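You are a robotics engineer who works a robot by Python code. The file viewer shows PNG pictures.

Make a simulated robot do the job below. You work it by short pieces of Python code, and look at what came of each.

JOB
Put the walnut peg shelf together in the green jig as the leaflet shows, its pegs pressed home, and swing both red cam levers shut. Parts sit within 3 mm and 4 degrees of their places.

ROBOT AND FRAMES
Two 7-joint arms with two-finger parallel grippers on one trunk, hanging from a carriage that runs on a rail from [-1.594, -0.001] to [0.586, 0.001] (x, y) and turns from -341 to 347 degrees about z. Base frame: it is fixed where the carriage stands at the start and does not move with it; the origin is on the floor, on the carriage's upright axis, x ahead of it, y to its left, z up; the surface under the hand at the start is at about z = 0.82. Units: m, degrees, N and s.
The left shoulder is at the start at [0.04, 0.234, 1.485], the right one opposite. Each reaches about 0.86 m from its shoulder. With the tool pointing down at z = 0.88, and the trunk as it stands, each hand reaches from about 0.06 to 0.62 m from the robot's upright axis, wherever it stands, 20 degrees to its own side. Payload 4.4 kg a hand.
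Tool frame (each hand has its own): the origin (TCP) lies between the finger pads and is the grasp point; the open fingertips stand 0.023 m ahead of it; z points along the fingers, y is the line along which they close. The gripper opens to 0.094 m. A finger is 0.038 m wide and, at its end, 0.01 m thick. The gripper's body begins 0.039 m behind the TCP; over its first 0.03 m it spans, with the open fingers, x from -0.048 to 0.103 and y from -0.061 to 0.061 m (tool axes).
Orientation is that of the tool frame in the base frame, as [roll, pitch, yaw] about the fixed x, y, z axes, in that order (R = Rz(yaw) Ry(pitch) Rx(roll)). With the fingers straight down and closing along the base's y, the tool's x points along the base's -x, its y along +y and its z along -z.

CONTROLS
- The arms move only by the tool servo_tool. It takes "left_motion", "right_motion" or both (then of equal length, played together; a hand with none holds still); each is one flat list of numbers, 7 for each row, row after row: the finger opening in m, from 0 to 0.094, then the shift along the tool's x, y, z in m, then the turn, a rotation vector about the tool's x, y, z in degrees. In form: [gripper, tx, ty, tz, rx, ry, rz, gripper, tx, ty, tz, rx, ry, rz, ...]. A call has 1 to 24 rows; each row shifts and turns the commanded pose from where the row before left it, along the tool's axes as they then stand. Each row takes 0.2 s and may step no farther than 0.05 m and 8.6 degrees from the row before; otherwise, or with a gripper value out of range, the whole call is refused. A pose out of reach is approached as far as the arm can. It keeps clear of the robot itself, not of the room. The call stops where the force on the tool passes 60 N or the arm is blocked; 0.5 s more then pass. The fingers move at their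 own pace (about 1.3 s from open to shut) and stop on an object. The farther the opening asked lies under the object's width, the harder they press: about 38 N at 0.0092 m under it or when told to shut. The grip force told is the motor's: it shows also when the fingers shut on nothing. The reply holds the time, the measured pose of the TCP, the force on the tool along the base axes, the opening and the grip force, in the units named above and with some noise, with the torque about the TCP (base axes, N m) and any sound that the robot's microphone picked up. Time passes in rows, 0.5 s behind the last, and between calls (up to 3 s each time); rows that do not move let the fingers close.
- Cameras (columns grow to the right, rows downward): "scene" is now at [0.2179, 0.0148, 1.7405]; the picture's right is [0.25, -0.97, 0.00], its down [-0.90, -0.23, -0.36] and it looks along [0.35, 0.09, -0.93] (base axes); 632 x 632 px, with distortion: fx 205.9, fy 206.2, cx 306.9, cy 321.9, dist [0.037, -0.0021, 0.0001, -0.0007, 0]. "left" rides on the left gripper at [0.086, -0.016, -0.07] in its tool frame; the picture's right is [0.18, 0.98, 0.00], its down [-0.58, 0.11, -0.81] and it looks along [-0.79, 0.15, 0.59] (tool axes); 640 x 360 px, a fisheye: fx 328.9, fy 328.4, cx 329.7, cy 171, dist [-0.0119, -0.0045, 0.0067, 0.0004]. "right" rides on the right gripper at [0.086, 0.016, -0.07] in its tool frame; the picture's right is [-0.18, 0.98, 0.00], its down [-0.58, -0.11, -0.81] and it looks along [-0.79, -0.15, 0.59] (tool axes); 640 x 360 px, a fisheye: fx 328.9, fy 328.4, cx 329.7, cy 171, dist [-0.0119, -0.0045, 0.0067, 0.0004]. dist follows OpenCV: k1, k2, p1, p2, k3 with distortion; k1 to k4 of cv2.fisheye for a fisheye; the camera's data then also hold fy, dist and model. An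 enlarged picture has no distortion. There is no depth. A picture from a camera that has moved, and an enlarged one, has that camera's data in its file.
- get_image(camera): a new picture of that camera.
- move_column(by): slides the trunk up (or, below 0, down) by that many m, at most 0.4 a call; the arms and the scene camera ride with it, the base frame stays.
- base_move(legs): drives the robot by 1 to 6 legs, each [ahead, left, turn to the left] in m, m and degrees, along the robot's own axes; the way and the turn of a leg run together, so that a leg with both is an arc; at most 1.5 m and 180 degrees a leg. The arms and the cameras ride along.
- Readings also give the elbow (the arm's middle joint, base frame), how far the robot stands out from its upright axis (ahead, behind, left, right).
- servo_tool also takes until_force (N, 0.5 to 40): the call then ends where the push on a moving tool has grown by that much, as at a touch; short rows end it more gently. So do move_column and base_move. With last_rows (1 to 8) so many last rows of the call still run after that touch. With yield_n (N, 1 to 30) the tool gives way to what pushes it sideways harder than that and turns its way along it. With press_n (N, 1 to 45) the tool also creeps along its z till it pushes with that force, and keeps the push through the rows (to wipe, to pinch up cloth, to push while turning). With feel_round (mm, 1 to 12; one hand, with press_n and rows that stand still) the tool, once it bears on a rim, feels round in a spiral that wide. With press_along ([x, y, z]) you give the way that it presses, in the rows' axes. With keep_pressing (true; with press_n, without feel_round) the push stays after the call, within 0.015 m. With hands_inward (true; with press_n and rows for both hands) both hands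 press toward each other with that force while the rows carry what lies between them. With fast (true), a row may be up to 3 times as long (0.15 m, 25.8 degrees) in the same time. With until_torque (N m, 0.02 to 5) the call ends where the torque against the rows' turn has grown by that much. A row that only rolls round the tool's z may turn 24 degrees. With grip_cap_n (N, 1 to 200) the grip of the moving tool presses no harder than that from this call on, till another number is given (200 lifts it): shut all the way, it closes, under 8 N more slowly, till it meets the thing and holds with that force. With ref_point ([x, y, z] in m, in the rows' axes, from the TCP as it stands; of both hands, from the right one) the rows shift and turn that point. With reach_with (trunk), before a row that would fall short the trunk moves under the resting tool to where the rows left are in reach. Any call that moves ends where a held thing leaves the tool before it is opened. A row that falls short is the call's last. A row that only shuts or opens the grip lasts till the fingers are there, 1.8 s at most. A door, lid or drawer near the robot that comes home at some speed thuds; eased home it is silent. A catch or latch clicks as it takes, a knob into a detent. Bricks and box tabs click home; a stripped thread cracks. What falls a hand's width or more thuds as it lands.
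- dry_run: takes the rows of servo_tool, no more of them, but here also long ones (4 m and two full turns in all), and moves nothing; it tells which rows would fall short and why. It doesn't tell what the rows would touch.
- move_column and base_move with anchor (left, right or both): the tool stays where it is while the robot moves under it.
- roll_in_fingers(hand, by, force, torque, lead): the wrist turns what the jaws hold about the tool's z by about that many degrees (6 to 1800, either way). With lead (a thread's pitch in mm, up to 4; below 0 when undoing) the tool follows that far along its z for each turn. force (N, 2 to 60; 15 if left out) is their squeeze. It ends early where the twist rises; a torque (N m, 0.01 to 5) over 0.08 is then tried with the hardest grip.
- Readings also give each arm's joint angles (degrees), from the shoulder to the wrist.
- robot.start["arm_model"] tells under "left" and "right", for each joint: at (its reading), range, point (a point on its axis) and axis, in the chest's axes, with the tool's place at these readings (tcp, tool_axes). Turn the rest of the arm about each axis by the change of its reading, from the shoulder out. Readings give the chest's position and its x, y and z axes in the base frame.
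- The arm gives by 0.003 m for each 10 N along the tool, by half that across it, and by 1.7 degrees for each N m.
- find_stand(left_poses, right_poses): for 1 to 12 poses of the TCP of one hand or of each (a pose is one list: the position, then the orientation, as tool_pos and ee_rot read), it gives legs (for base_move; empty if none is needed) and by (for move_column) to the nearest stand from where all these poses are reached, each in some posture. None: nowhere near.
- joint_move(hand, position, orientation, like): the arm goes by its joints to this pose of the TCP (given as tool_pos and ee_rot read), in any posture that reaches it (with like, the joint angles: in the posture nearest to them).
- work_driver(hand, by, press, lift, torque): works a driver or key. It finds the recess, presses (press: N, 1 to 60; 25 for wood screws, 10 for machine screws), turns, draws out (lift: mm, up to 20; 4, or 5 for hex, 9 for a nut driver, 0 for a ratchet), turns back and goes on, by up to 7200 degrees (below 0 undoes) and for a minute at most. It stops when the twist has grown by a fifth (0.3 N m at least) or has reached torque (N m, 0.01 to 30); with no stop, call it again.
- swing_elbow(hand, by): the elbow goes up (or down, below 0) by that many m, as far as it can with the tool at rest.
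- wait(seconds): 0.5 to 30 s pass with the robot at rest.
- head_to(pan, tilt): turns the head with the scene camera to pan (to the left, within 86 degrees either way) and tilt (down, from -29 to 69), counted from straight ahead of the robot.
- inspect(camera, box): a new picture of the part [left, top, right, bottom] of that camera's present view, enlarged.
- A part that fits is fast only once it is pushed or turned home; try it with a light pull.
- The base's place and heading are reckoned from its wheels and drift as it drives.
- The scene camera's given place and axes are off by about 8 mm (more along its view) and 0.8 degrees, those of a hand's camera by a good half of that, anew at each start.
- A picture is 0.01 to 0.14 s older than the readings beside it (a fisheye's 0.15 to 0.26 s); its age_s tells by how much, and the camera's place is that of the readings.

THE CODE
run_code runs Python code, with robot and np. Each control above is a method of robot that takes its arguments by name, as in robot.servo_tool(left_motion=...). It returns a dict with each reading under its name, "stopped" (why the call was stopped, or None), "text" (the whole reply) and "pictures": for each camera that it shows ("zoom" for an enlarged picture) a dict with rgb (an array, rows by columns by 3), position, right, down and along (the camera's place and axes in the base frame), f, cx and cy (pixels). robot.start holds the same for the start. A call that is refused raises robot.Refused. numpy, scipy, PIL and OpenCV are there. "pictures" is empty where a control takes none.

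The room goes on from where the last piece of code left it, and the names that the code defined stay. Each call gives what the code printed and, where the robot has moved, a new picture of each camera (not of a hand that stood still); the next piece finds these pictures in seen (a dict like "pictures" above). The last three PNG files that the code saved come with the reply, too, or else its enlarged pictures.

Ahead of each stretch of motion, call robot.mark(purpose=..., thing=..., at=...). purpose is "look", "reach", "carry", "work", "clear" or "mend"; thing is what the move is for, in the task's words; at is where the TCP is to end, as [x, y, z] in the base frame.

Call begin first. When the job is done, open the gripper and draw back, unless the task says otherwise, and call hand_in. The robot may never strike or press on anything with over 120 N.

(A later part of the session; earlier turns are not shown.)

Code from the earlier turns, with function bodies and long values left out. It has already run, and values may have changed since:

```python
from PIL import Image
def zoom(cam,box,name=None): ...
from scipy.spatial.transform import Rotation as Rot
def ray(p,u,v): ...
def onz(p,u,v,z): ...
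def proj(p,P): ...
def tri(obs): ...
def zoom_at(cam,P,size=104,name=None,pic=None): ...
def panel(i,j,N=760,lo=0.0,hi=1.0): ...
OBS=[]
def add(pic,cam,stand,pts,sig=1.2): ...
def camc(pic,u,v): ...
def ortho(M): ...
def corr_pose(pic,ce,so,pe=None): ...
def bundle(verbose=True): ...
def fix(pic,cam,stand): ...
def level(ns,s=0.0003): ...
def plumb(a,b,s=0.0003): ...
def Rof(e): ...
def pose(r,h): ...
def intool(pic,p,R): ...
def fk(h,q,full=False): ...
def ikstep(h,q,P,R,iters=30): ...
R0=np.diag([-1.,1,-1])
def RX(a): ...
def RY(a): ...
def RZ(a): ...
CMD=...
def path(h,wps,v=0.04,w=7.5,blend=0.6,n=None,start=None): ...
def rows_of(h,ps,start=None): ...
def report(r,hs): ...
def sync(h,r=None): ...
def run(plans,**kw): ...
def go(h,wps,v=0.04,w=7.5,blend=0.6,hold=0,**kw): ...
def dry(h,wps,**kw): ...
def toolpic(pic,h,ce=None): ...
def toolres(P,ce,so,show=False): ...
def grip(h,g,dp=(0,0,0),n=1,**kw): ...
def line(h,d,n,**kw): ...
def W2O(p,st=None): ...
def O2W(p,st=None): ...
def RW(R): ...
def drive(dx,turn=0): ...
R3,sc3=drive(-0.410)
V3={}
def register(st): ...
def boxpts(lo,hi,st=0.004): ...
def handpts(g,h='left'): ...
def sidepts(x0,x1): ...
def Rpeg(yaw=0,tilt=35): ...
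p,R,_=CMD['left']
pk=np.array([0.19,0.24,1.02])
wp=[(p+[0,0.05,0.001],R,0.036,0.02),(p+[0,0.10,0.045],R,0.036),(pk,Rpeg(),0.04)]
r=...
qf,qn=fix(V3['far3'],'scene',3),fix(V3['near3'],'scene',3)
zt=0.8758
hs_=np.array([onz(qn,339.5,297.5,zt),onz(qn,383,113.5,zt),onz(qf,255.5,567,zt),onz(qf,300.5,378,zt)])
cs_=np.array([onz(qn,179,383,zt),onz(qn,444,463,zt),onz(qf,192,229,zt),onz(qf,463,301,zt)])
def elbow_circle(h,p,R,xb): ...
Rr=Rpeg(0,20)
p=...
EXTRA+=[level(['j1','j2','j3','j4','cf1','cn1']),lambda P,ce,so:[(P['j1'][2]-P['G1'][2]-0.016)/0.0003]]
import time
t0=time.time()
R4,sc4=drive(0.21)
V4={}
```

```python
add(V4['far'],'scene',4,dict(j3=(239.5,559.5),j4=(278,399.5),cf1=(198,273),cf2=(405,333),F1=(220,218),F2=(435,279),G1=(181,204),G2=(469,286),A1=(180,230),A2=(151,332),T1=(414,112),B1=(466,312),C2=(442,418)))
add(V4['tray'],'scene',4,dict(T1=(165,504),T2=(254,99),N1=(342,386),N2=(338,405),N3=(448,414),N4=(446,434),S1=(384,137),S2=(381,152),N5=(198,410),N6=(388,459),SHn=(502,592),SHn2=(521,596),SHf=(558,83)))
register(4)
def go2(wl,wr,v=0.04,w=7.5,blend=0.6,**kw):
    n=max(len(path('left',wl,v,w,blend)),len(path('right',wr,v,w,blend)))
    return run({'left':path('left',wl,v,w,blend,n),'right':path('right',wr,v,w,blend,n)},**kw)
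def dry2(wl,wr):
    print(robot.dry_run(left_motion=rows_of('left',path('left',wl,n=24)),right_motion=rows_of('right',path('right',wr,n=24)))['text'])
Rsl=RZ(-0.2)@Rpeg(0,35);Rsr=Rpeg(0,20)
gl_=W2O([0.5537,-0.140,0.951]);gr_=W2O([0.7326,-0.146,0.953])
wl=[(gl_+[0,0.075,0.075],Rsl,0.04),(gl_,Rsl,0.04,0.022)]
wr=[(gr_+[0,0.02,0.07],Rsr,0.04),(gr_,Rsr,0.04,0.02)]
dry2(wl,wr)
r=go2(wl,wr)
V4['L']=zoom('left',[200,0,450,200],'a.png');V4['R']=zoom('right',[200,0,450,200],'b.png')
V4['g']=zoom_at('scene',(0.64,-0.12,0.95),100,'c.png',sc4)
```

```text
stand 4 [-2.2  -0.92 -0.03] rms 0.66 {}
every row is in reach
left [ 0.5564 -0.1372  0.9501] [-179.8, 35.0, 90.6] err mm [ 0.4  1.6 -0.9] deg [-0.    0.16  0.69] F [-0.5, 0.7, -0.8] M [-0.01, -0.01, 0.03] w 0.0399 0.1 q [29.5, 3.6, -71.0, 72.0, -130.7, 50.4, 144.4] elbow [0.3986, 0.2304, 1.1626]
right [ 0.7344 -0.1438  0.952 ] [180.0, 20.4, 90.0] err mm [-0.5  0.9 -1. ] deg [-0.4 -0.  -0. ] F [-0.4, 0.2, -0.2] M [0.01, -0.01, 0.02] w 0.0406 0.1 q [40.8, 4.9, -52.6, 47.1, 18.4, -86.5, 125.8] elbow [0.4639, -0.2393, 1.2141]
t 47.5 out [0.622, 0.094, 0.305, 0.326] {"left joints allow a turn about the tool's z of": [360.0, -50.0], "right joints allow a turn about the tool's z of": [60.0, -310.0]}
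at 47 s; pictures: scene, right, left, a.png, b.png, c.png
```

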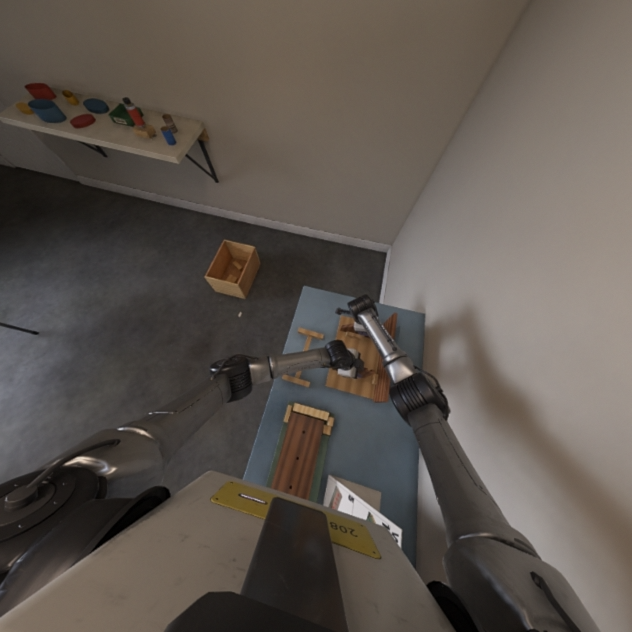

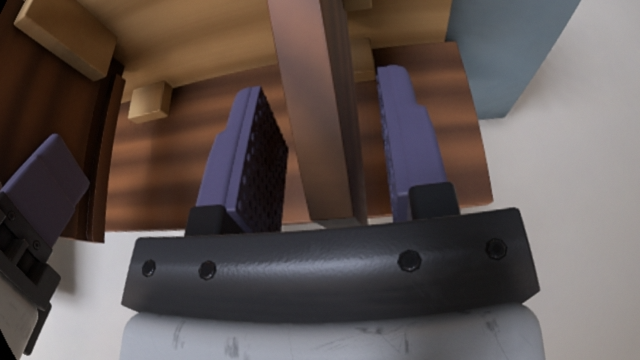

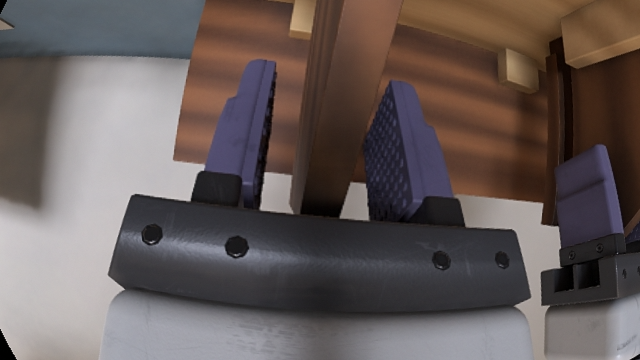

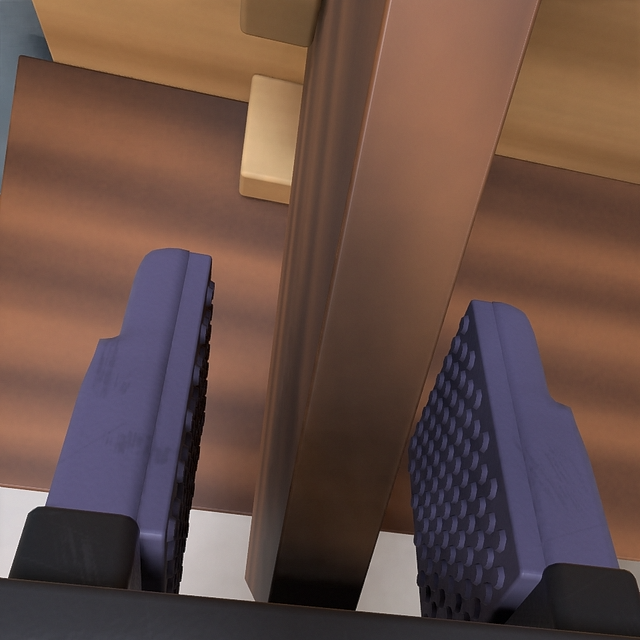

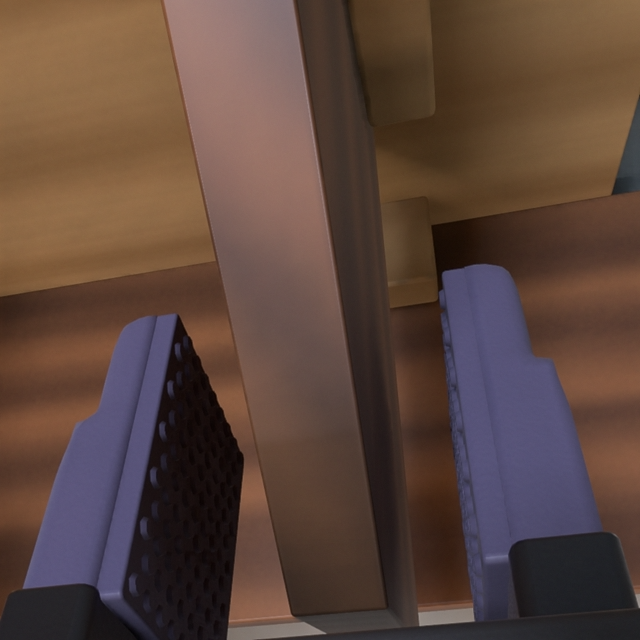

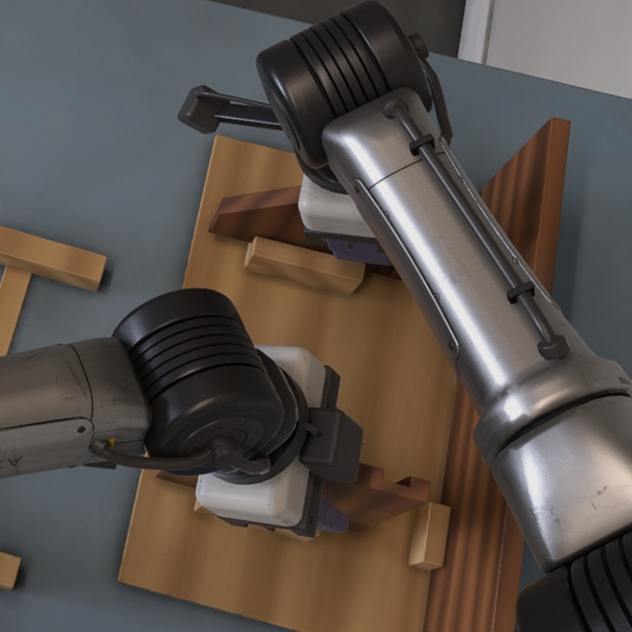

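```python
rS=r
for h,pic,pts,Rt,g in (('right',V4['R'],[(292,616),(388,608),(163,0),(296,0)],Rsr,gr_),('left',V4['L'],[(269,598),(358,605),(387,0),(541,0)],Rsl,gl_)):
    q=toolpic(pic,h);p,R=pose(r,h)
    n=R.T@np.array([0,0.09,0.074]);c=R.T@(W2O([p[0],-0.1319,0.974])-p)
    X=[]
    for uv in pts:
        o,d=ray(q,*uv);X.append(o+d*((c-o)@n)/(d@n))
    X=np.array(X);print(h,X,(X[0]+X[1])[1]/2,(X[2]+X[3])[1]/2)
add(V4['R'],'right',4,dict(S2=(292,616),S1=(388,608)),2)
```

```text
right [[ 0.0043 -0.0038 -0.0255]
 [ 0.0043  0.0089 -0.0255]
 [ 0.0636 -0.0035  0.009 ]
 [ 0.0616  0.009   0.0078]] 0.0025412455393357047 0.0027920328591242907
left [[-0.004  -0.0068 -0.0221]
 [-0.0038  0.0061 -0.022 ]
 [ 0.0639 -0.0063 -0.0032]
 [ 0.0662  0.0064 -0.0025]] -0.0003253303834433686 1.4956424196532932e-05
at 47 s; pictures: none, as the robot has not moved
```

```python
OBS[:]=OBS[:-2]
r=run({'left':[(CMD['left'][0],CMD['left'][1],0.0)]*5,'right':[(CMD['right'][0]+[0.0026,0,0],CMD['right'][1],0.0)]*5},grip_cap_n=200)
rS2=r
V4['L2']=zoom('left',[200,0,450,200],None);V4['R2']=zoom('right',[200,0,450,200],None)
if 0.009<r['left_width']<0.015 and 0.009<r['right_width']<0.015 and min(r['left_finger_force'],r['right_finger_force'])>25:
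    robot.mark(purpose="carry",thing="two walnut side pieces",at=[0.345,-0.026,0.984])
    pl_,pr_=CMD['left'][0].copy(),CMD['right'][0].copy()
    r=go2([(pl_+[0,0,0.055],Rsl,0,0.016),(pl_+[0,0.12,0.115],Rsl,0,0.03)],[(pr_+[0,0,0.055],Rsr,0,0.016),(pr_+[-0.02,0.12,0.115],Rsr,0,0.03)])
    V4['L3']=zoom('left',[200,0,450,200],None);V4['R3']=zoom('right',[200,0,450,200],None)
    Image.fromarray(np.vstack([np.hstack([V4['L2']['rgb'],V4['L3']['rgb']]),np.hstack([V4['R2']['rgb'],V4['R3']['rgb']])])).save('a.png')
```

```text
left [ 0.5563 -0.1375  0.9502] [-179.7, 35.0, 90.2] err mm [ 0.3  1.3 -0.8] deg [-0.    0.25  0.23] F [-0.4, -0.2, 0.3] M [0.0, 0.01, 0.03] w 0.0127 37.8 q [29.6, 3.5, -71.0, 71.9, -130.4, 50.4, 144.0] elbow [0.3963, 0.2305, 1.1626]
right [ 0.7371 -0.1436  0.952 ] [180.0, 20.4, 90.0] err mm [-0.4  1.1 -1. ] deg [-0.4 -0.  -0. ] F [0.5, 0.1, -0.4] M [0.03, -0.02, -0.02] w 0.0123 38.4 q [41.2, 4.5, -52.5, 45.9, 18.5, -85.9, 125.4] elbow [0.469, -0.2371, 1.2163]
t 48.6 out [0.625, 0.094, 0.305, 0.324] {'left_mean force': [0.1, 0.13, -0.02], 'right_mean force': [0.09, 0.22, -0.23], "left joints allow a turn about the tool's z of": [360.0, -50.0], "right joints allow a turn about the tool's z of": [60.0, -310.0]}
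left [ 0.5585 -0.0165  1.0651] [-179.7, 35.0, 90.2] err mm [ 2.5  2.3 -0.9] deg [-0.    0.25  0.23] F [-0.6, -0.3, -1.4] M [0.0, 0.01, -0.02] w 0.0127 38.2 q [32.2, 24.3, -65.9, 103.9, -125.0, 63.5, 152.3] elbow [0.4034, 0.3644, 1.1925]
right [ 0.7166 -0.0247  1.0677] [180.0, 20.5, 90.0] err mm [-0.9 -0.  -0.3] deg [-0.5 -0.  -0. ] F [0.5, -0.1, -1.7] M [-0.02, -0.02, 0.0] w 0.0123 38.2 q [44.8, -1.9, -54.3, 61.4, 19.7, -106.9, 134.8] elbow [0.4802, -0.195, 1.2341]
t 51.1 out [0.607, 0.094, 0.436, 0.302] {"left joints allow a turn about the tool's z of": [130.0, -50.0], "right joints allow a turn about the tool's z of": [50.0, -330.0]}
at 51 s; pictures: scene, right, left, a.png
```

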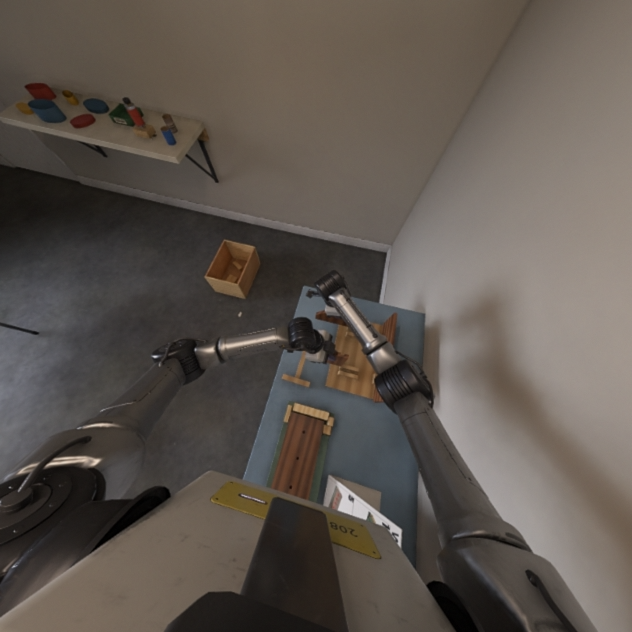

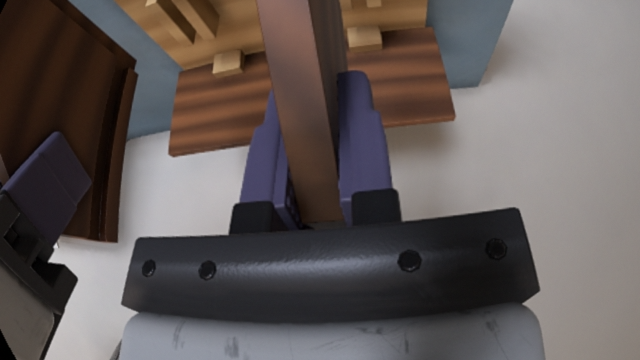

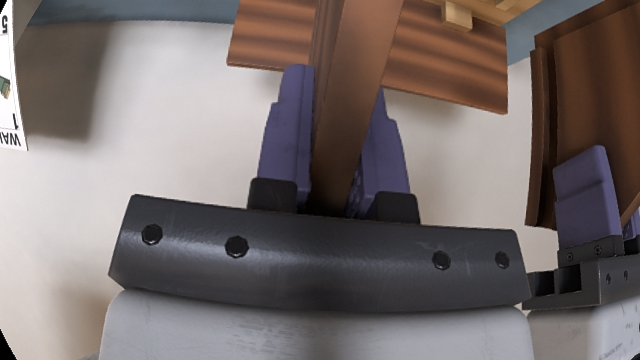

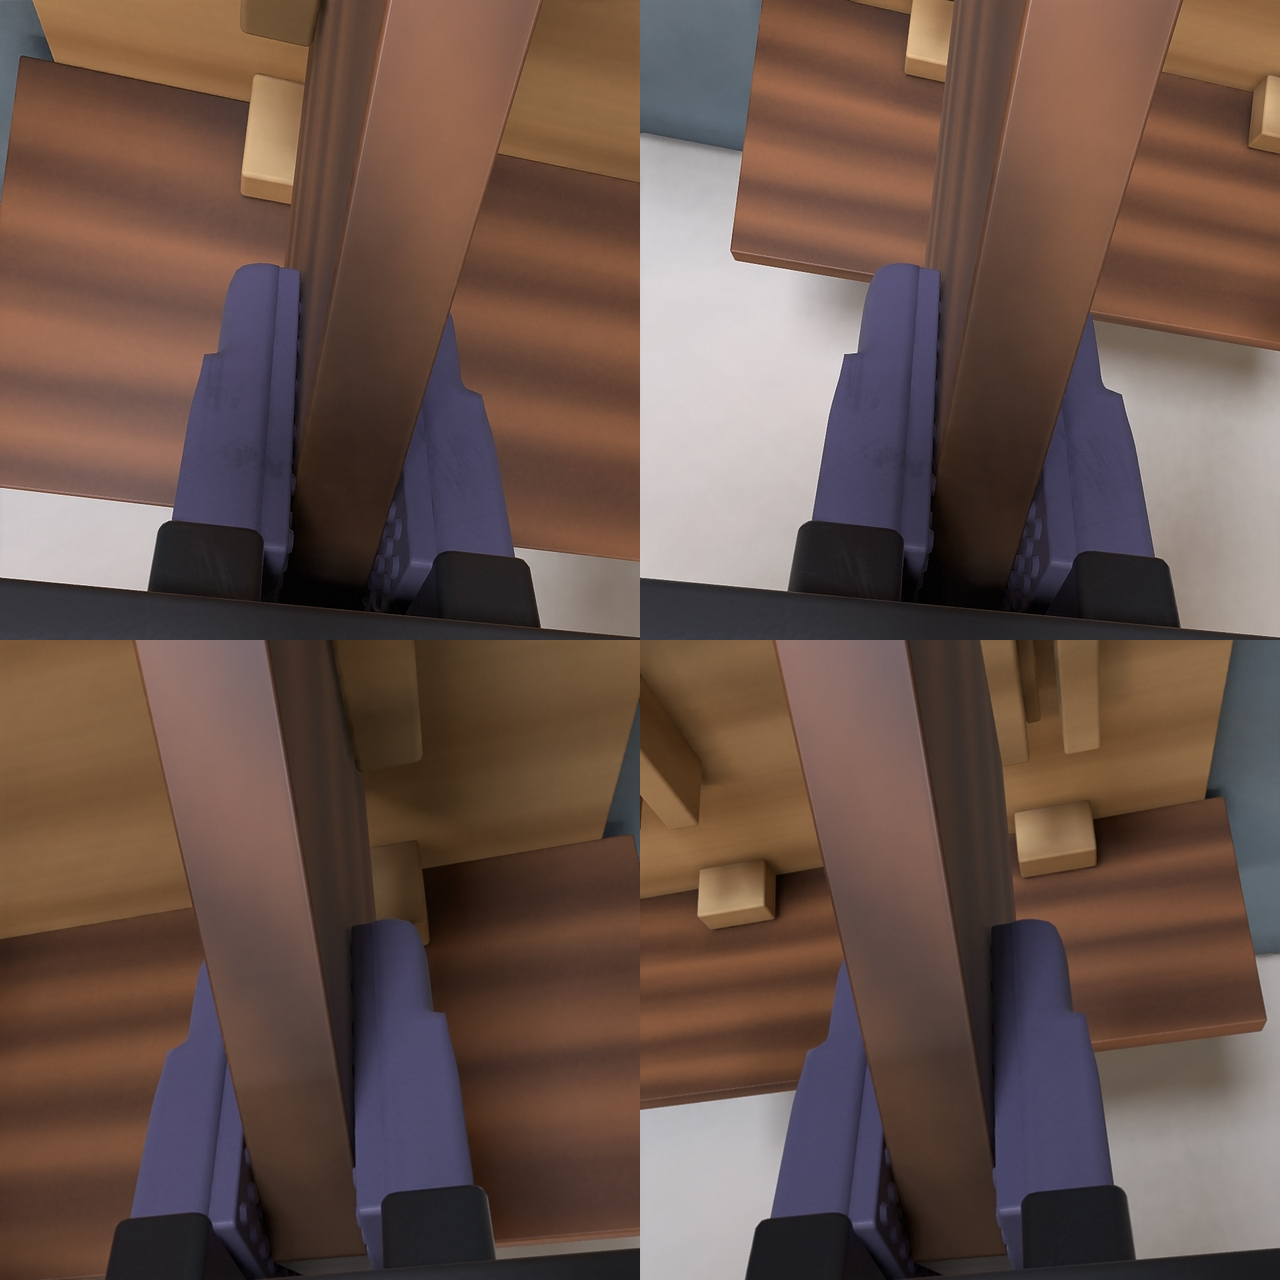

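```python
R5,sc5=drive(-0.369)
V5={}
V5['far']=zoom_at('scene',(0.31,-0.01,0.89),76,'a.png',sc5)
V5['near']=zoom_at('scene',(-0.02,0.01,0.87),84,'b.png',sc5)
V5['R']=zoom('right',[200,0,450,12],'c.png')
```

```text
left [ 0.1935 -0.016   1.0646] [-179.7, 35.0, 90.7] err mm [ 1.8  1.2 -1.4] deg [-0.    0.25  0.44] F [-0.3, 0.0, -1.6] M [0.0, 0.02, -0.01] w 0.0127 38.2 q [32.2, 24.4, -65.9, 103.9, -125.1, 63.5, 152.3] elbow [0.0356, 0.3646, 1.1921]
right [ 0.3536 -0.0226  1.0673] [-179.8, 20.3, 90.2] err mm [ 0.3 -0.3 -0.7] deg [-0.3   0.19 -0.16] F [0.1, -0.5, -1.8] M [-0.03, -0.03, -0.01] w 0.0123 37.6 q [44.8, -1.9, -54.3, 61.4, 19.7, -106.9, 134.7] elbow [0.1196, -0.194, 1.2349]
t 53.7 out [0.607, 0.094, 0.436, 0.302] {}
[-0.1989, -0.0016, 0.6] stand 5 turned 0.28899955547308004
at 54 s; pictures: scene, right, left, a.png, b.png, c.png
```

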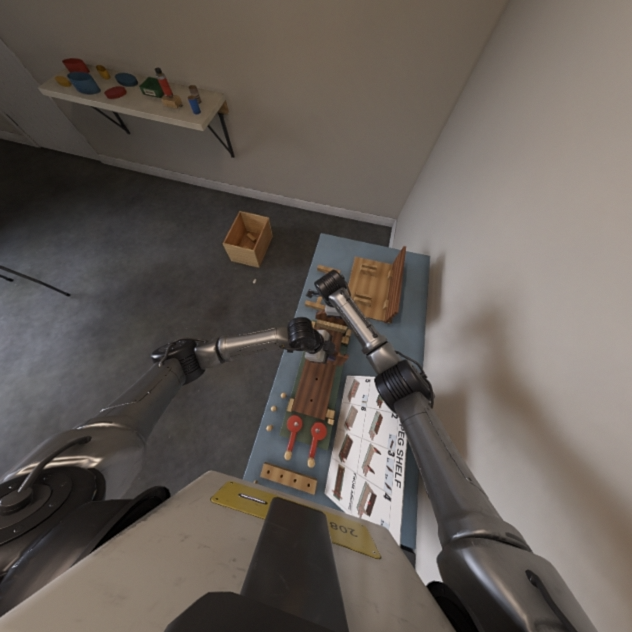

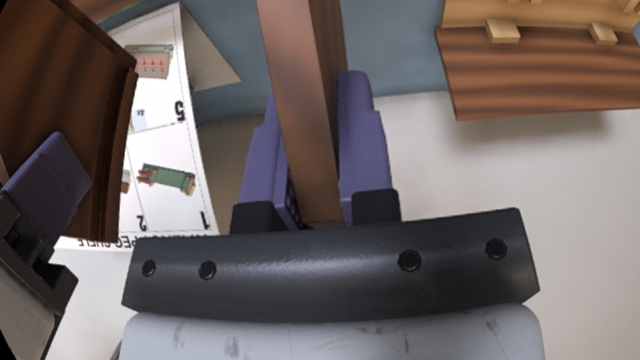

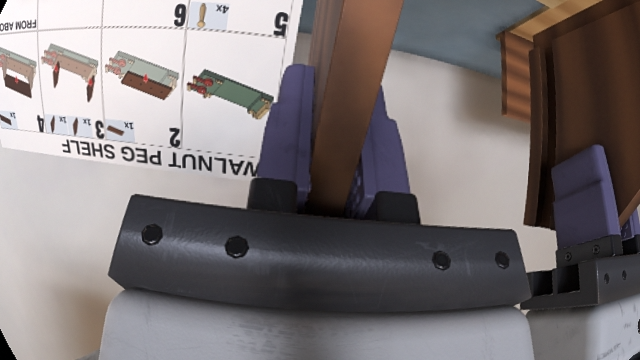

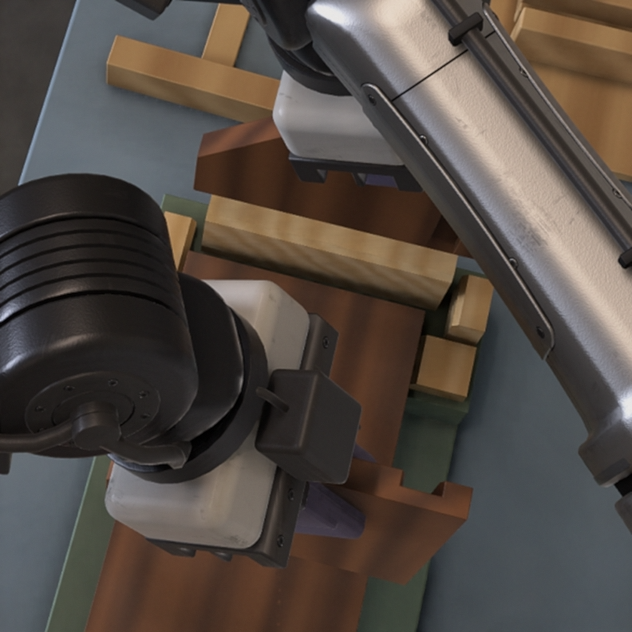

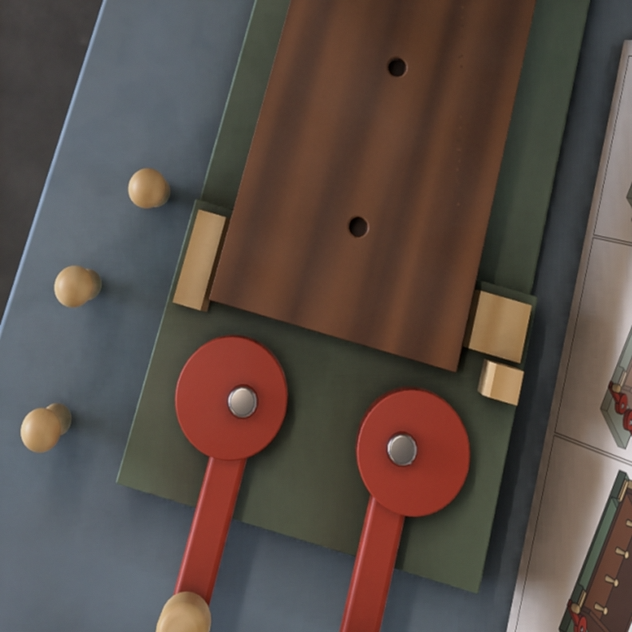

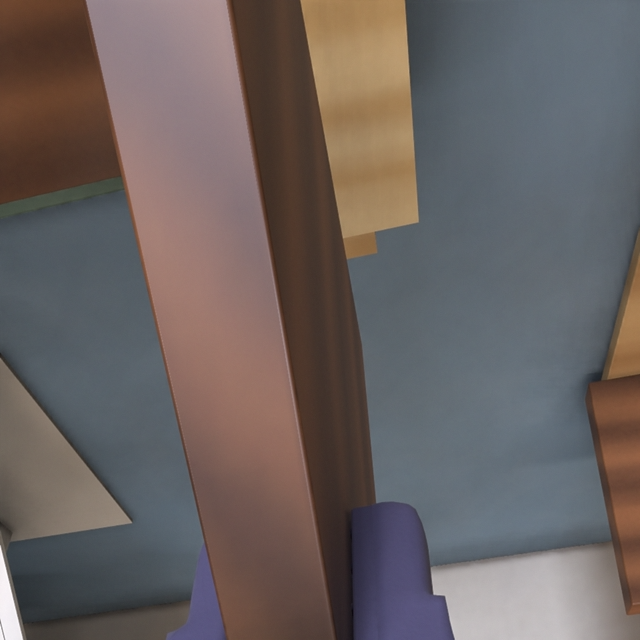

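```python
add(V5['near'],'scene',5,dict(j1=(358.5,227),j2=(397.5,67),cn1=(210,299),cn2=(457,373),K1=(241.5,402.5),K2=(401.5,450),P1=(147.5,188),P2=(74.5,287),P4=(42,430),Q3=(117,481),Q2=(537,297),Q1=(196,202)))
add(V5['far'],'scene',5,dict(F1=(212,196),F2=(458,256),cf2=(424,310),B1=(492,281),C1=(477,346),G1=(165,196)))
register(5)
# side frames in the tools (measured space); origin = bottom centre of the side
def avgpose(rs,h,st):
    ps=[pose(x,h) for x in rs];return O2W(np.mean([p for p,_ in ps],0),st),Rot.from_matrix([R for _,R in ps]).mean().as_matrix()
SIDE={}
for h,c in (('left',[0.5541,-0.1301,0.8285]),('right',[0.7326,-0.130,0.8285])):
    p,R=avgpose([rS2],h,4);SIDE[h]=(R.T@(np.array(c)-p),R.T.copy());print(h,SIDE[h][0])
Rtl=RW(RZ(-0.1)@Rpeg(0,35));Rtr=RW(RZ(-0.1)@Rpeg(0,20.4))
tl_=W2O([-0.0149,-0.0088,0.8594])-Rtl@SIDE['left'][0];tr_=W2O([0.3451,-0.0098,0.8594])-Rtr@SIDE['right'][0]
print(tl_,tr_)
# take the steady offsets between my tracked command and the readings into the tracked command
CMD['left'][0]=CMD['left'][0]+[0.0013,0.0014,-0.001];CMD['left'][1]=Rot.from_rotvec([0,0.22,0.35],degrees=True).as_matrix()@CMD['left'][1]
CMD['right'][0]=CMD['right'][0]+[-0.0002,0.0,-0.0006];CMD['right'][1]=Rot.from_rotvec([-0.4,0.06,-0.05],degrees=True).as_matrix()@CMD['right'][1]
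wl=[(tl_+[0.005,0,0.08],Rtl,0,0.035),(tl_+[0,0,0.036],Rtl,0,0.018)]
wr=[(tr_+[-0.006,0,0.075],Rtr,0,0.012),(tr_+[-0.004,0,0.036],Rtr,0,0.012)]
dry2(wl,wr)
r=go2(wl,wr);rH=r
V5['far2']=zoom_at('scene',(0.335,-0.01,0.90),60,'a.png',sc5)
V5['near2']=zoom_at('scene',(-0.015,-0.01,0.92),70,'b.png',sc5)
V5['L2']=zoom('left',[220,0,460,6]);V5['R2']=zoom('right',[170,0,410,6])
Image.fromarray(np.hstack([V5['L2']['rgb'],V5['R2']['rgb']])).save('c.png')
```

```text
stand 5 [-0.47 -0.06 -0.1 ] rms 4.79 {'F1': [3.8, -18.9], 'F2': [3.0, -18.3]}
left [0.0769 0.0006 0.0947]
right [ 0.057  -0.0022  0.1106]
[-0.015  -0.0174  0.9811] [ 0.3478 -0.0241  0.9829]
every row is in reach
left [-0.0159 -0.0165  1.0162] [-179.8, 35.0, 90.1] err mm [-0.9  0.9 -0.9] deg [-0.    0.16 -0.01] F [0.8, -0.2, -0.6] M [-0.03, -0.02, -0.01] w 0.0127 38.1 q [-1.2, 25.6, -62.2, 121.5, -154.2, 66.2, 153.5] elbow [-0.1555, 0.3719, 1.1351]
right [ 0.3425 -0.024   1.0189] [-179.9, 20.3, 90.2] err mm [-1.3  0.1 -0. ] deg [0.1  0.09 0.17] F [0.7, 0.0, -1.3] M [-0.03, -0.01, 0.01] w 0.0123 38.2 q [42.2, -2.8, -55.4, 56.0, 18.0, -100.3, 134.8] elbow [0.1049, -0.188, 1.2233]
t 56.2 out [0.597, 0.094, 0.446, 0.3] {"left joints allow a turn about the tool's z of": [360.0, -60.0], "right joints allow a turn about the tool's z of": [50.0, -320.0]}
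at 56 s; pictures: scene, right, left, a.png, b.png, c.png
```

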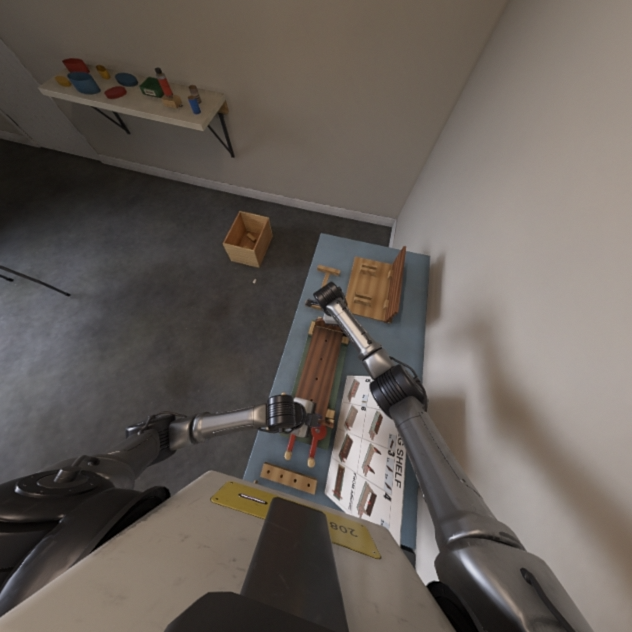

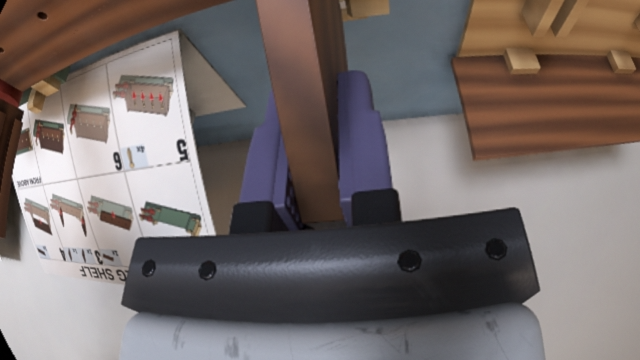

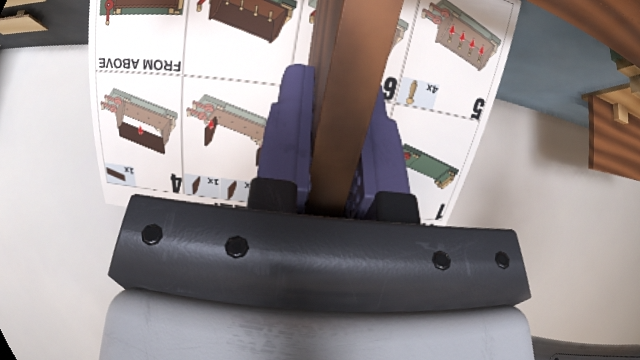

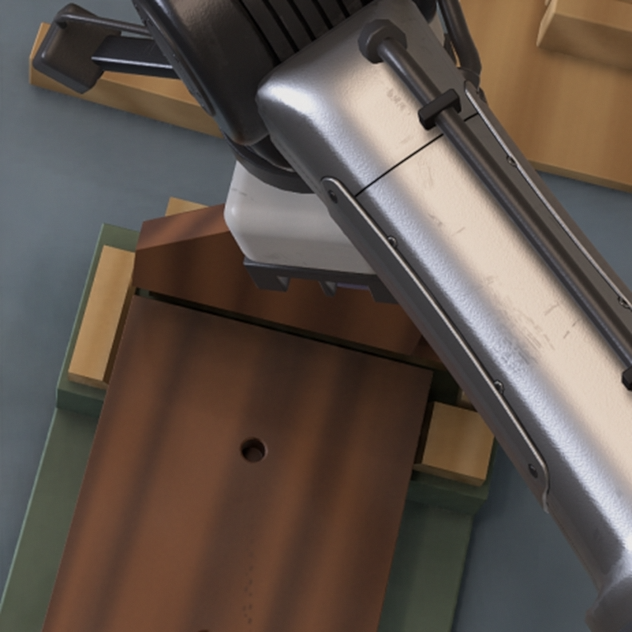

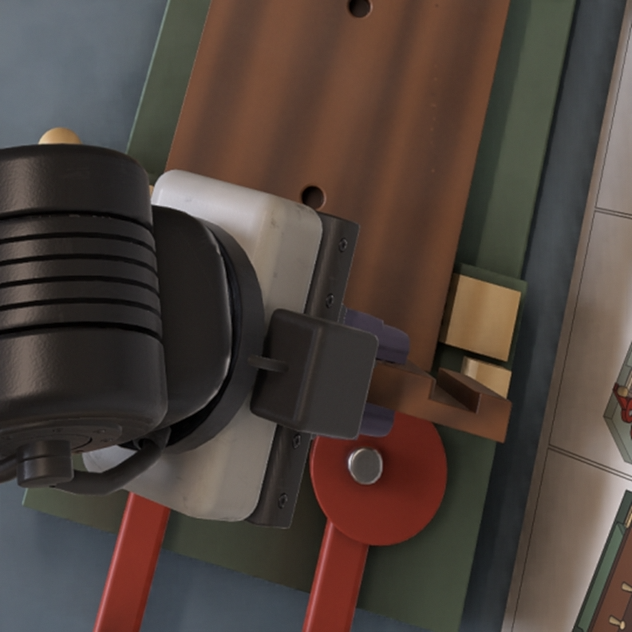

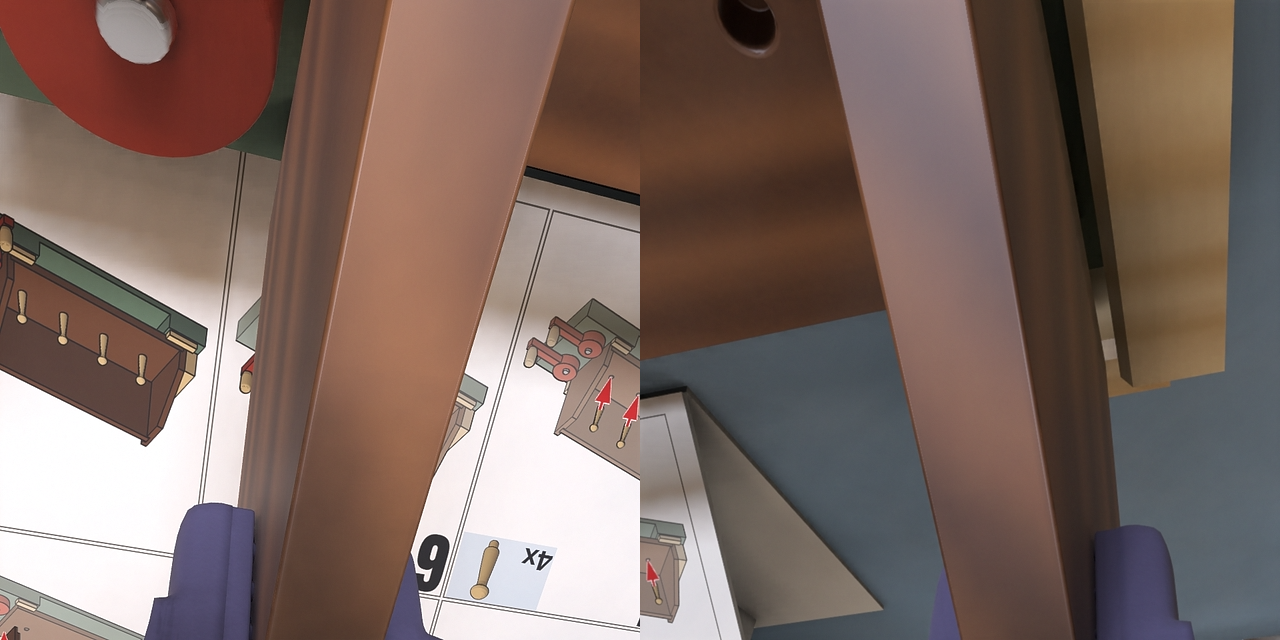

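```python
OBS[:]=[o for o in OBS if not (o[2]==5 and o[4] in ('F1','F2'))]
register(5)
V5['L3']=zoom('left',[140,0,560,4]);V5['R3']=zoom('right',[90,0,510,4])
V5['L4']=zoom('left',[520,0,640,120]);V5['R4']=zoom('right',[0,70,60,230])
Image.fromarray(np.hstack([V5['L3']['rgb'],V5['R3']['rgb']])).save('a.png')
Image.fromarray(np.hstack([V5['L4']['rgb'],V5['R4']['rgb']])).save('b.png')
q=fix(V5['near2'],'scene',5);zt=0.8594+0.1455+0.0351
print('near top',onz(q,511,401,zt),onz(q,505,443,zt),onz(q,436,378,zt),onz(q,482,393,zt),'K2',onz(q,364.5,466,.8857))
q=fix(V5['far2'],'scene',5);zb=0.8594+0.036
print('far',onz(q,145,221,zb+0.056),onz(q,137,250,zb+0.056),onz(q,135,286,zb),onz(q,412,356,zb),'board',onz(q,135,293,.8752),onz(q,433,371,.8752))
```

```text
stand 5 [-0.57  0.   -0.04] rms 0.84 {'Q1': [2.0, -0.6], 'B1': [2.3, -0.1]}
near top [-0.0096 -0.079   1.04  ] [-0.0226 -0.0798  1.04  ] [-0.0093 -0.0527  1.04  ] [-0.0097 -0.0689  1.04  ] K2 [-0.0548 -0.0482  0.8857]
far [0.347  0.0616 0.9514] [0.3343 0.0616 0.9514] [0.3407 0.0613 0.8954] [ 0.3406 -0.0566  0.8954] board [0.3452 0.0615 0.8752] [ 0.3441 -0.0683  0.8752]
at 56 s; pictures: a.png, b.png
```

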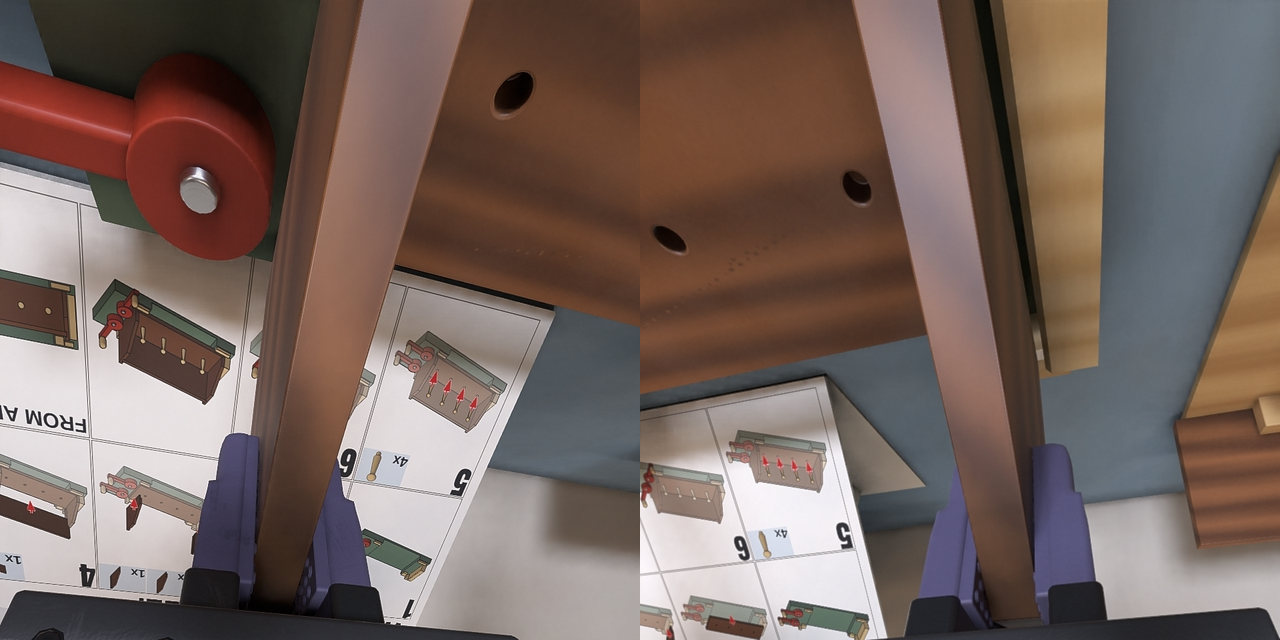

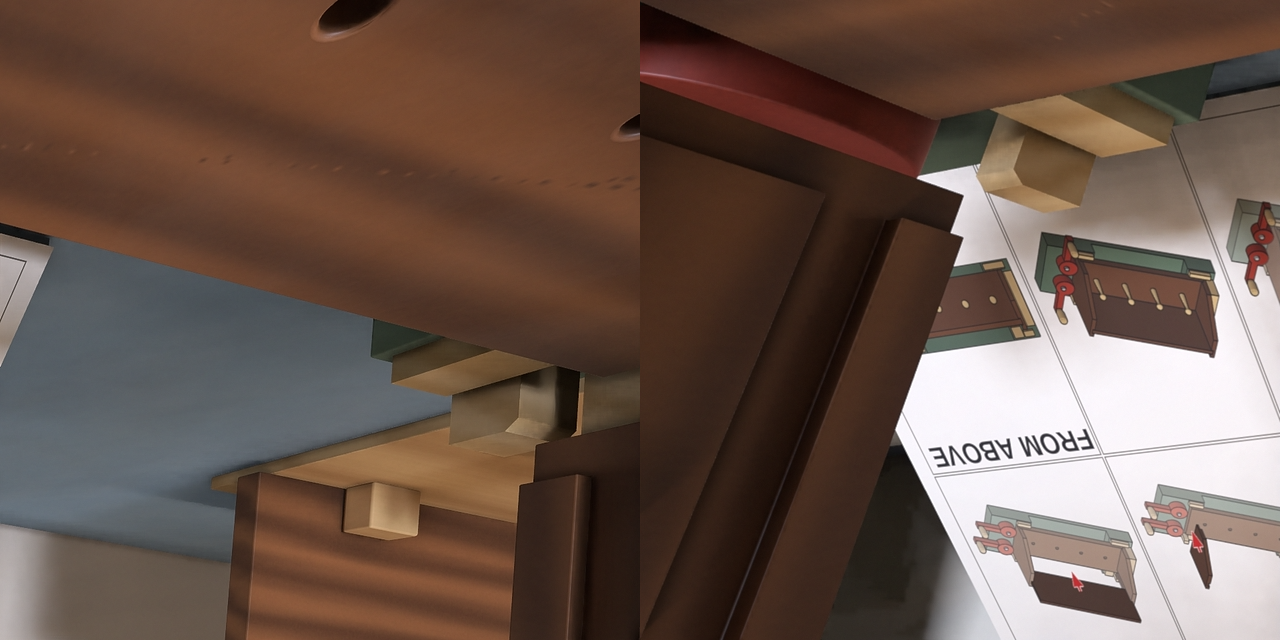

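```python
def onx(p,u,v,x):
    o,d=ray(p,u,v); return o+d*(x-o[0])/d[0]
def ony(p,u,v,y):
    o,d=ray(p,u,v); return o+d*(y-o[1])/d[1]
q=fix(V5['R4'],'right',5)
print('near side',onx(q,323,196,-0.0159),onx(q,323,237,-0.0097),onx(q,137,639,-0.0097),onx(q,0,82,-0.0159),'T',onx(q,356,113,-0.005),onx(q,336,173,-0.005),'board',onx(q,294,120,-0.0139))
q=fix(V5['L4'],'left',5)
print('far side',onx(q,535,444,0.3407),onx(q,639,422,0.3407),onx(q,519,485,0.3344),onx(q,515,639,0.3344),'B',onx(q,523,372,0.335),onx(q,519,416,0.335),onx(q,449,444,0.335))
q=fix(V5['R3'],'right',5)
print('right cam: side bottom edge',onz(q,330,0,0.8954),onz(q,392,308,0.8954),'fence chamfer low',onz(q,364,110,0.907),onz(q,401,360,0.907),'fence far',onz(q,467,0,.9102),onz(q,458,365,.9102),'holes',onz(q,217.5,188.5,.8752),onz(q,30,240,.8752))
q=fix(V5['L3'],'left',5)
print('left cam: side bottom edge',onz(q,319,0,0.8945),onz(q,274,255,0.8945),'hole',onz(q,513.5,94,.8752),'K2',onz(q,198,194,.8857))
```

```text
near side [-0.0159 -0.0784  0.8968] [-0.0097 -0.0786  0.9123] [-0.0097 -0.0723  1.0333] [-0.0159 -0.0234  0.8967] T [-0.005  -0.0741  0.8709] [-0.005  -0.0745  0.8927] board [-0.0139 -0.0669  0.877 ]
far side [ 0.3407 -0.0821  0.8946] [ 0.3407 -0.0608  0.8951] [ 0.3344 -0.0822  0.9111] [ 0.3344 -0.081   0.9682] B [ 0.335  -0.0832  0.868 ] [ 0.335  -0.0835  0.8845] [ 0.335  -0.1006  0.8887]
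right cam: side bottom edge [0.3459 0.0346 0.8954] [ 0.3487 -0.0489  0.8954] fence chamfer low [0.3505 0.0197 0.907 ] [ 0.3496 -0.0677  0.907 ] fence far [0.3772 0.0332 0.9102] [ 0.3773 -0.0742  0.9102] holes [ 0.29   -0.003   0.8752] [ 0.2057 -0.0029  0.8752]
left cam: side bottom edge [-0.0257  0.0127  0.8945] [-0.0253 -0.0583  0.8945] hole [ 0.0373 -0.0036  0.8752] K2 [-0.0572 -0.0497  0.8857]
at 56 s; pictures: none, as the robot has not moved
```

```python
def seq(h,ds):
    p,R,g=CMD[h];return [(p+np.array(d,float),R,g) for d in ds]
dz=[-0.003,-0.008,-0.013,-0.017,-0.020,-0.023,-0.026,-0.029,-0.032]
pl0,pr0=CMD['left'][0].copy(),CMD['right'][0].copy()
r=run({'left':seq('left',[(0.0017,-0.0009,z) for z in dz]),'right':seq('right',[(0.0046,0,z) for z in dz])},until_force=5)
if r['stopped']:
    for h in CMD: CMD[h][0]=pose(r,h)[0]
V5['L5']=zoom('left',[540,20,640,140]);V5['R5']=zoom('right',[0,70,60,230])
Image.fromarray(np.hstack([V5['L5']['rgb'],V5['R5']['rgb']])).save('b.png')
V5['R6']=zoom('right',[170,0,410,6]);V5['L6']=zoom('left',[220,0,460,6])
Image.fromarray(np.hstack([V5['L6']['rgb'],V5['R6']['rgb']])).save('a.png')
```

```text
left [-0.0144 -0.0169  0.9841] [-179.7, 35.0, 90.1] err mm [-1.1  1.4 -1. ] deg [-0.    0.25 -0.07] F [-0.5, -1.4, -1.3] M [-0.12, 0.06, 0.03] w 0.0127 38.1 q [-1.1, 25.3, -62.9, 115.7, -153.6, 61.0, 151.3] elbow [-0.1549, 0.3683, 1.1373]
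right [ 0.3465 -0.023   0.9867] [180.0, 20.3, 90.1] err mm [-1.9  1.1 -0.2] deg [0.1 0.  0.1] F [-1.3, 0.6, -2.6] M [-0.05, 0.14, -0.04] w 0.0123 38.0 q [42.5, -5.5, -55.5, 46.8, 17.0, -93.6, 133.8] elbow [0.1044, -0.1712, 1.2232]
t 59.1 out [0.602, 0.094, 0.444, 0.297] {"left joints allow a turn about the tool's z of": [360.0, -70.0], "right joints allow a turn about the tool's z of": [50.0, -320.0]}
at 59 s; pictures: scene, right, left, b.png, a.png
```

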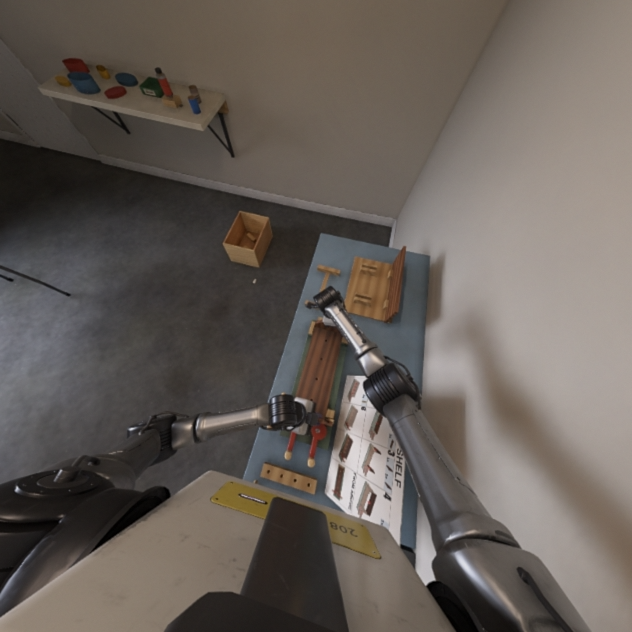

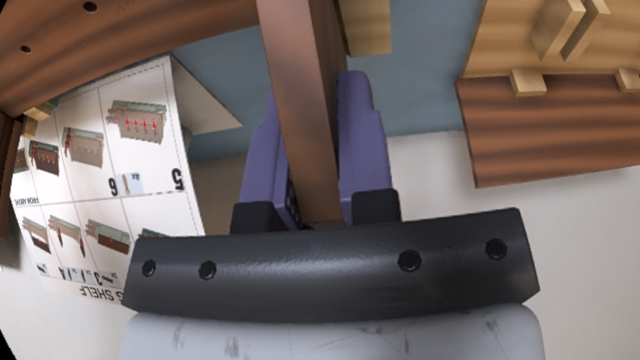

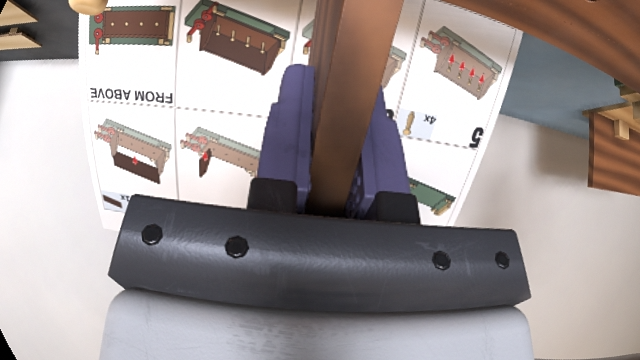

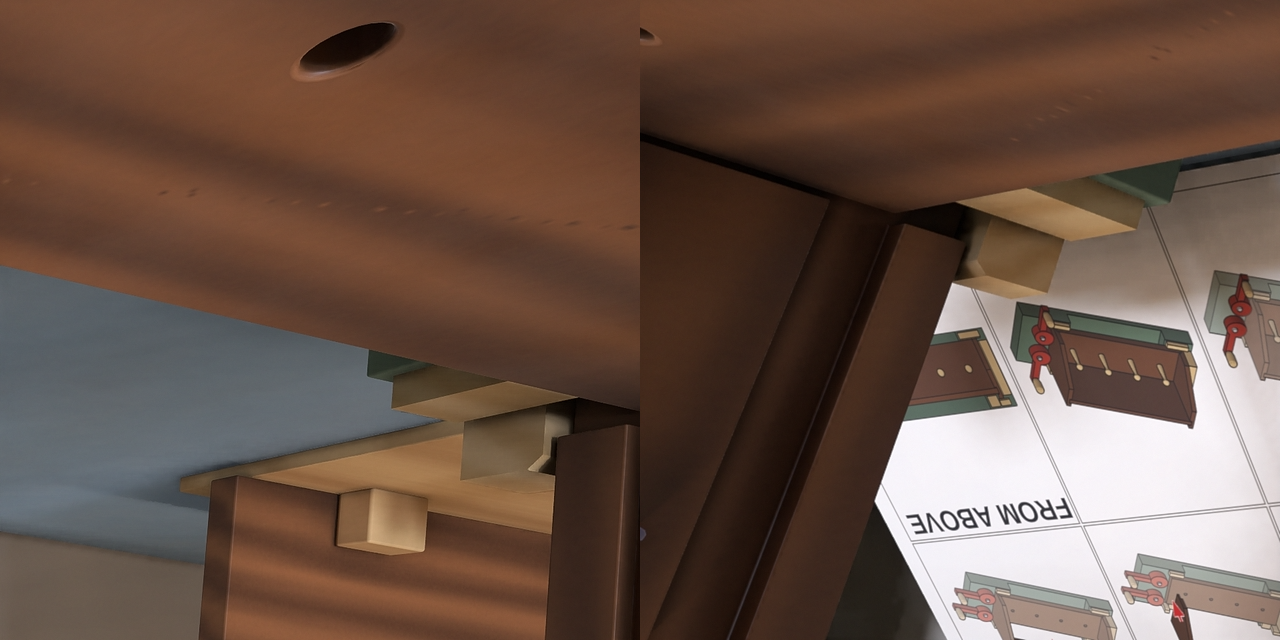

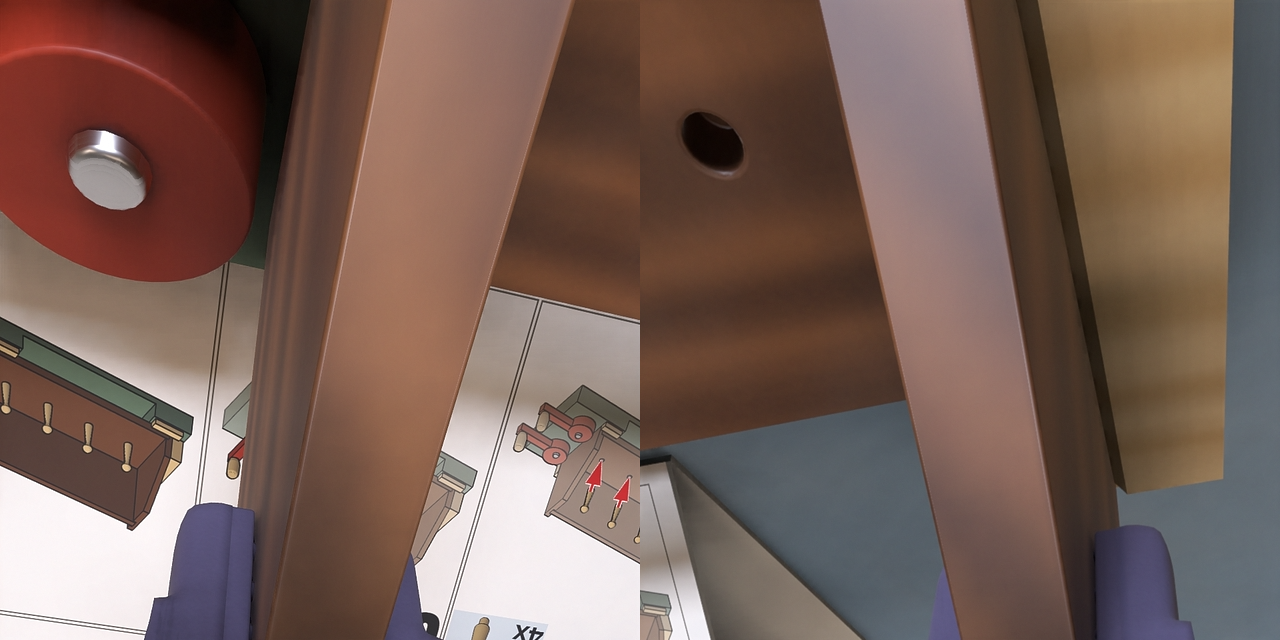

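```python
r=run({'left':seq('left',[(0,-0.0004,-z) for z in (0.0015,0.003,0.004,0.004,0.004)]),'right':seq('right',[(-0.0004,0,-z) for z in (0.0018,0.0035,0.0047,0.0047,0.0047)])},until_force=8)
if r['stopped']:
    for h in CMD: CMD[h][0]=pose(r,h)[0]
V5['L5']=zoom('left',[540,20,640,140]);V5['R5']=zoom('right',[0,70,60,230])
Image.fromarray(np.hstack([V5['L5']['rgb'],V5['R5']['rgb']])).save('b.png')
```

```text
left [-0.0136 -0.0187  0.9818] [-179.9, 35.0, 90.0] err mm [-0.3 -0.   0.7] deg [ 0.    0.08 -0.05] F [-1.1, -0.1, -0.7] M [-0.06, 0.18, -0.03] w 0.0127 37.9 q [-1.1, 25.0, -62.9, 115.0, -153.6, 60.6, 151.0] elbow [-0.1564, 0.3694, 1.1335]
right [ 0.3471 -0.0242  0.9828] [180.0, 20.3, 90.1] err mm [-0.9 -0.1  0.6] deg [0.1 0.  0.1] F [-0.3, -0.7, 0.3] M [0.01, 0.08, -0.06] w 0.0123 37.5 q [42.4, -5.7, -55.5, 45.8, 16.8, -92.7, 133.7] elbow [0.1029, -0.1646, 1.2227]
t 61.1 out [0.601, 0.094, 0.442, 0.297] {'left_mean force': [-1.2, 0.12, -0.56], 'right_mean force': [-0.35, -0.25, -0.6], "left joints allow a turn about the tool's z of": [360.0, -70.0], "right joints allow a turn about the tool's z of": [50.0, -320.0]}
at 61 s; pictures: scene, right, left, b.png
```

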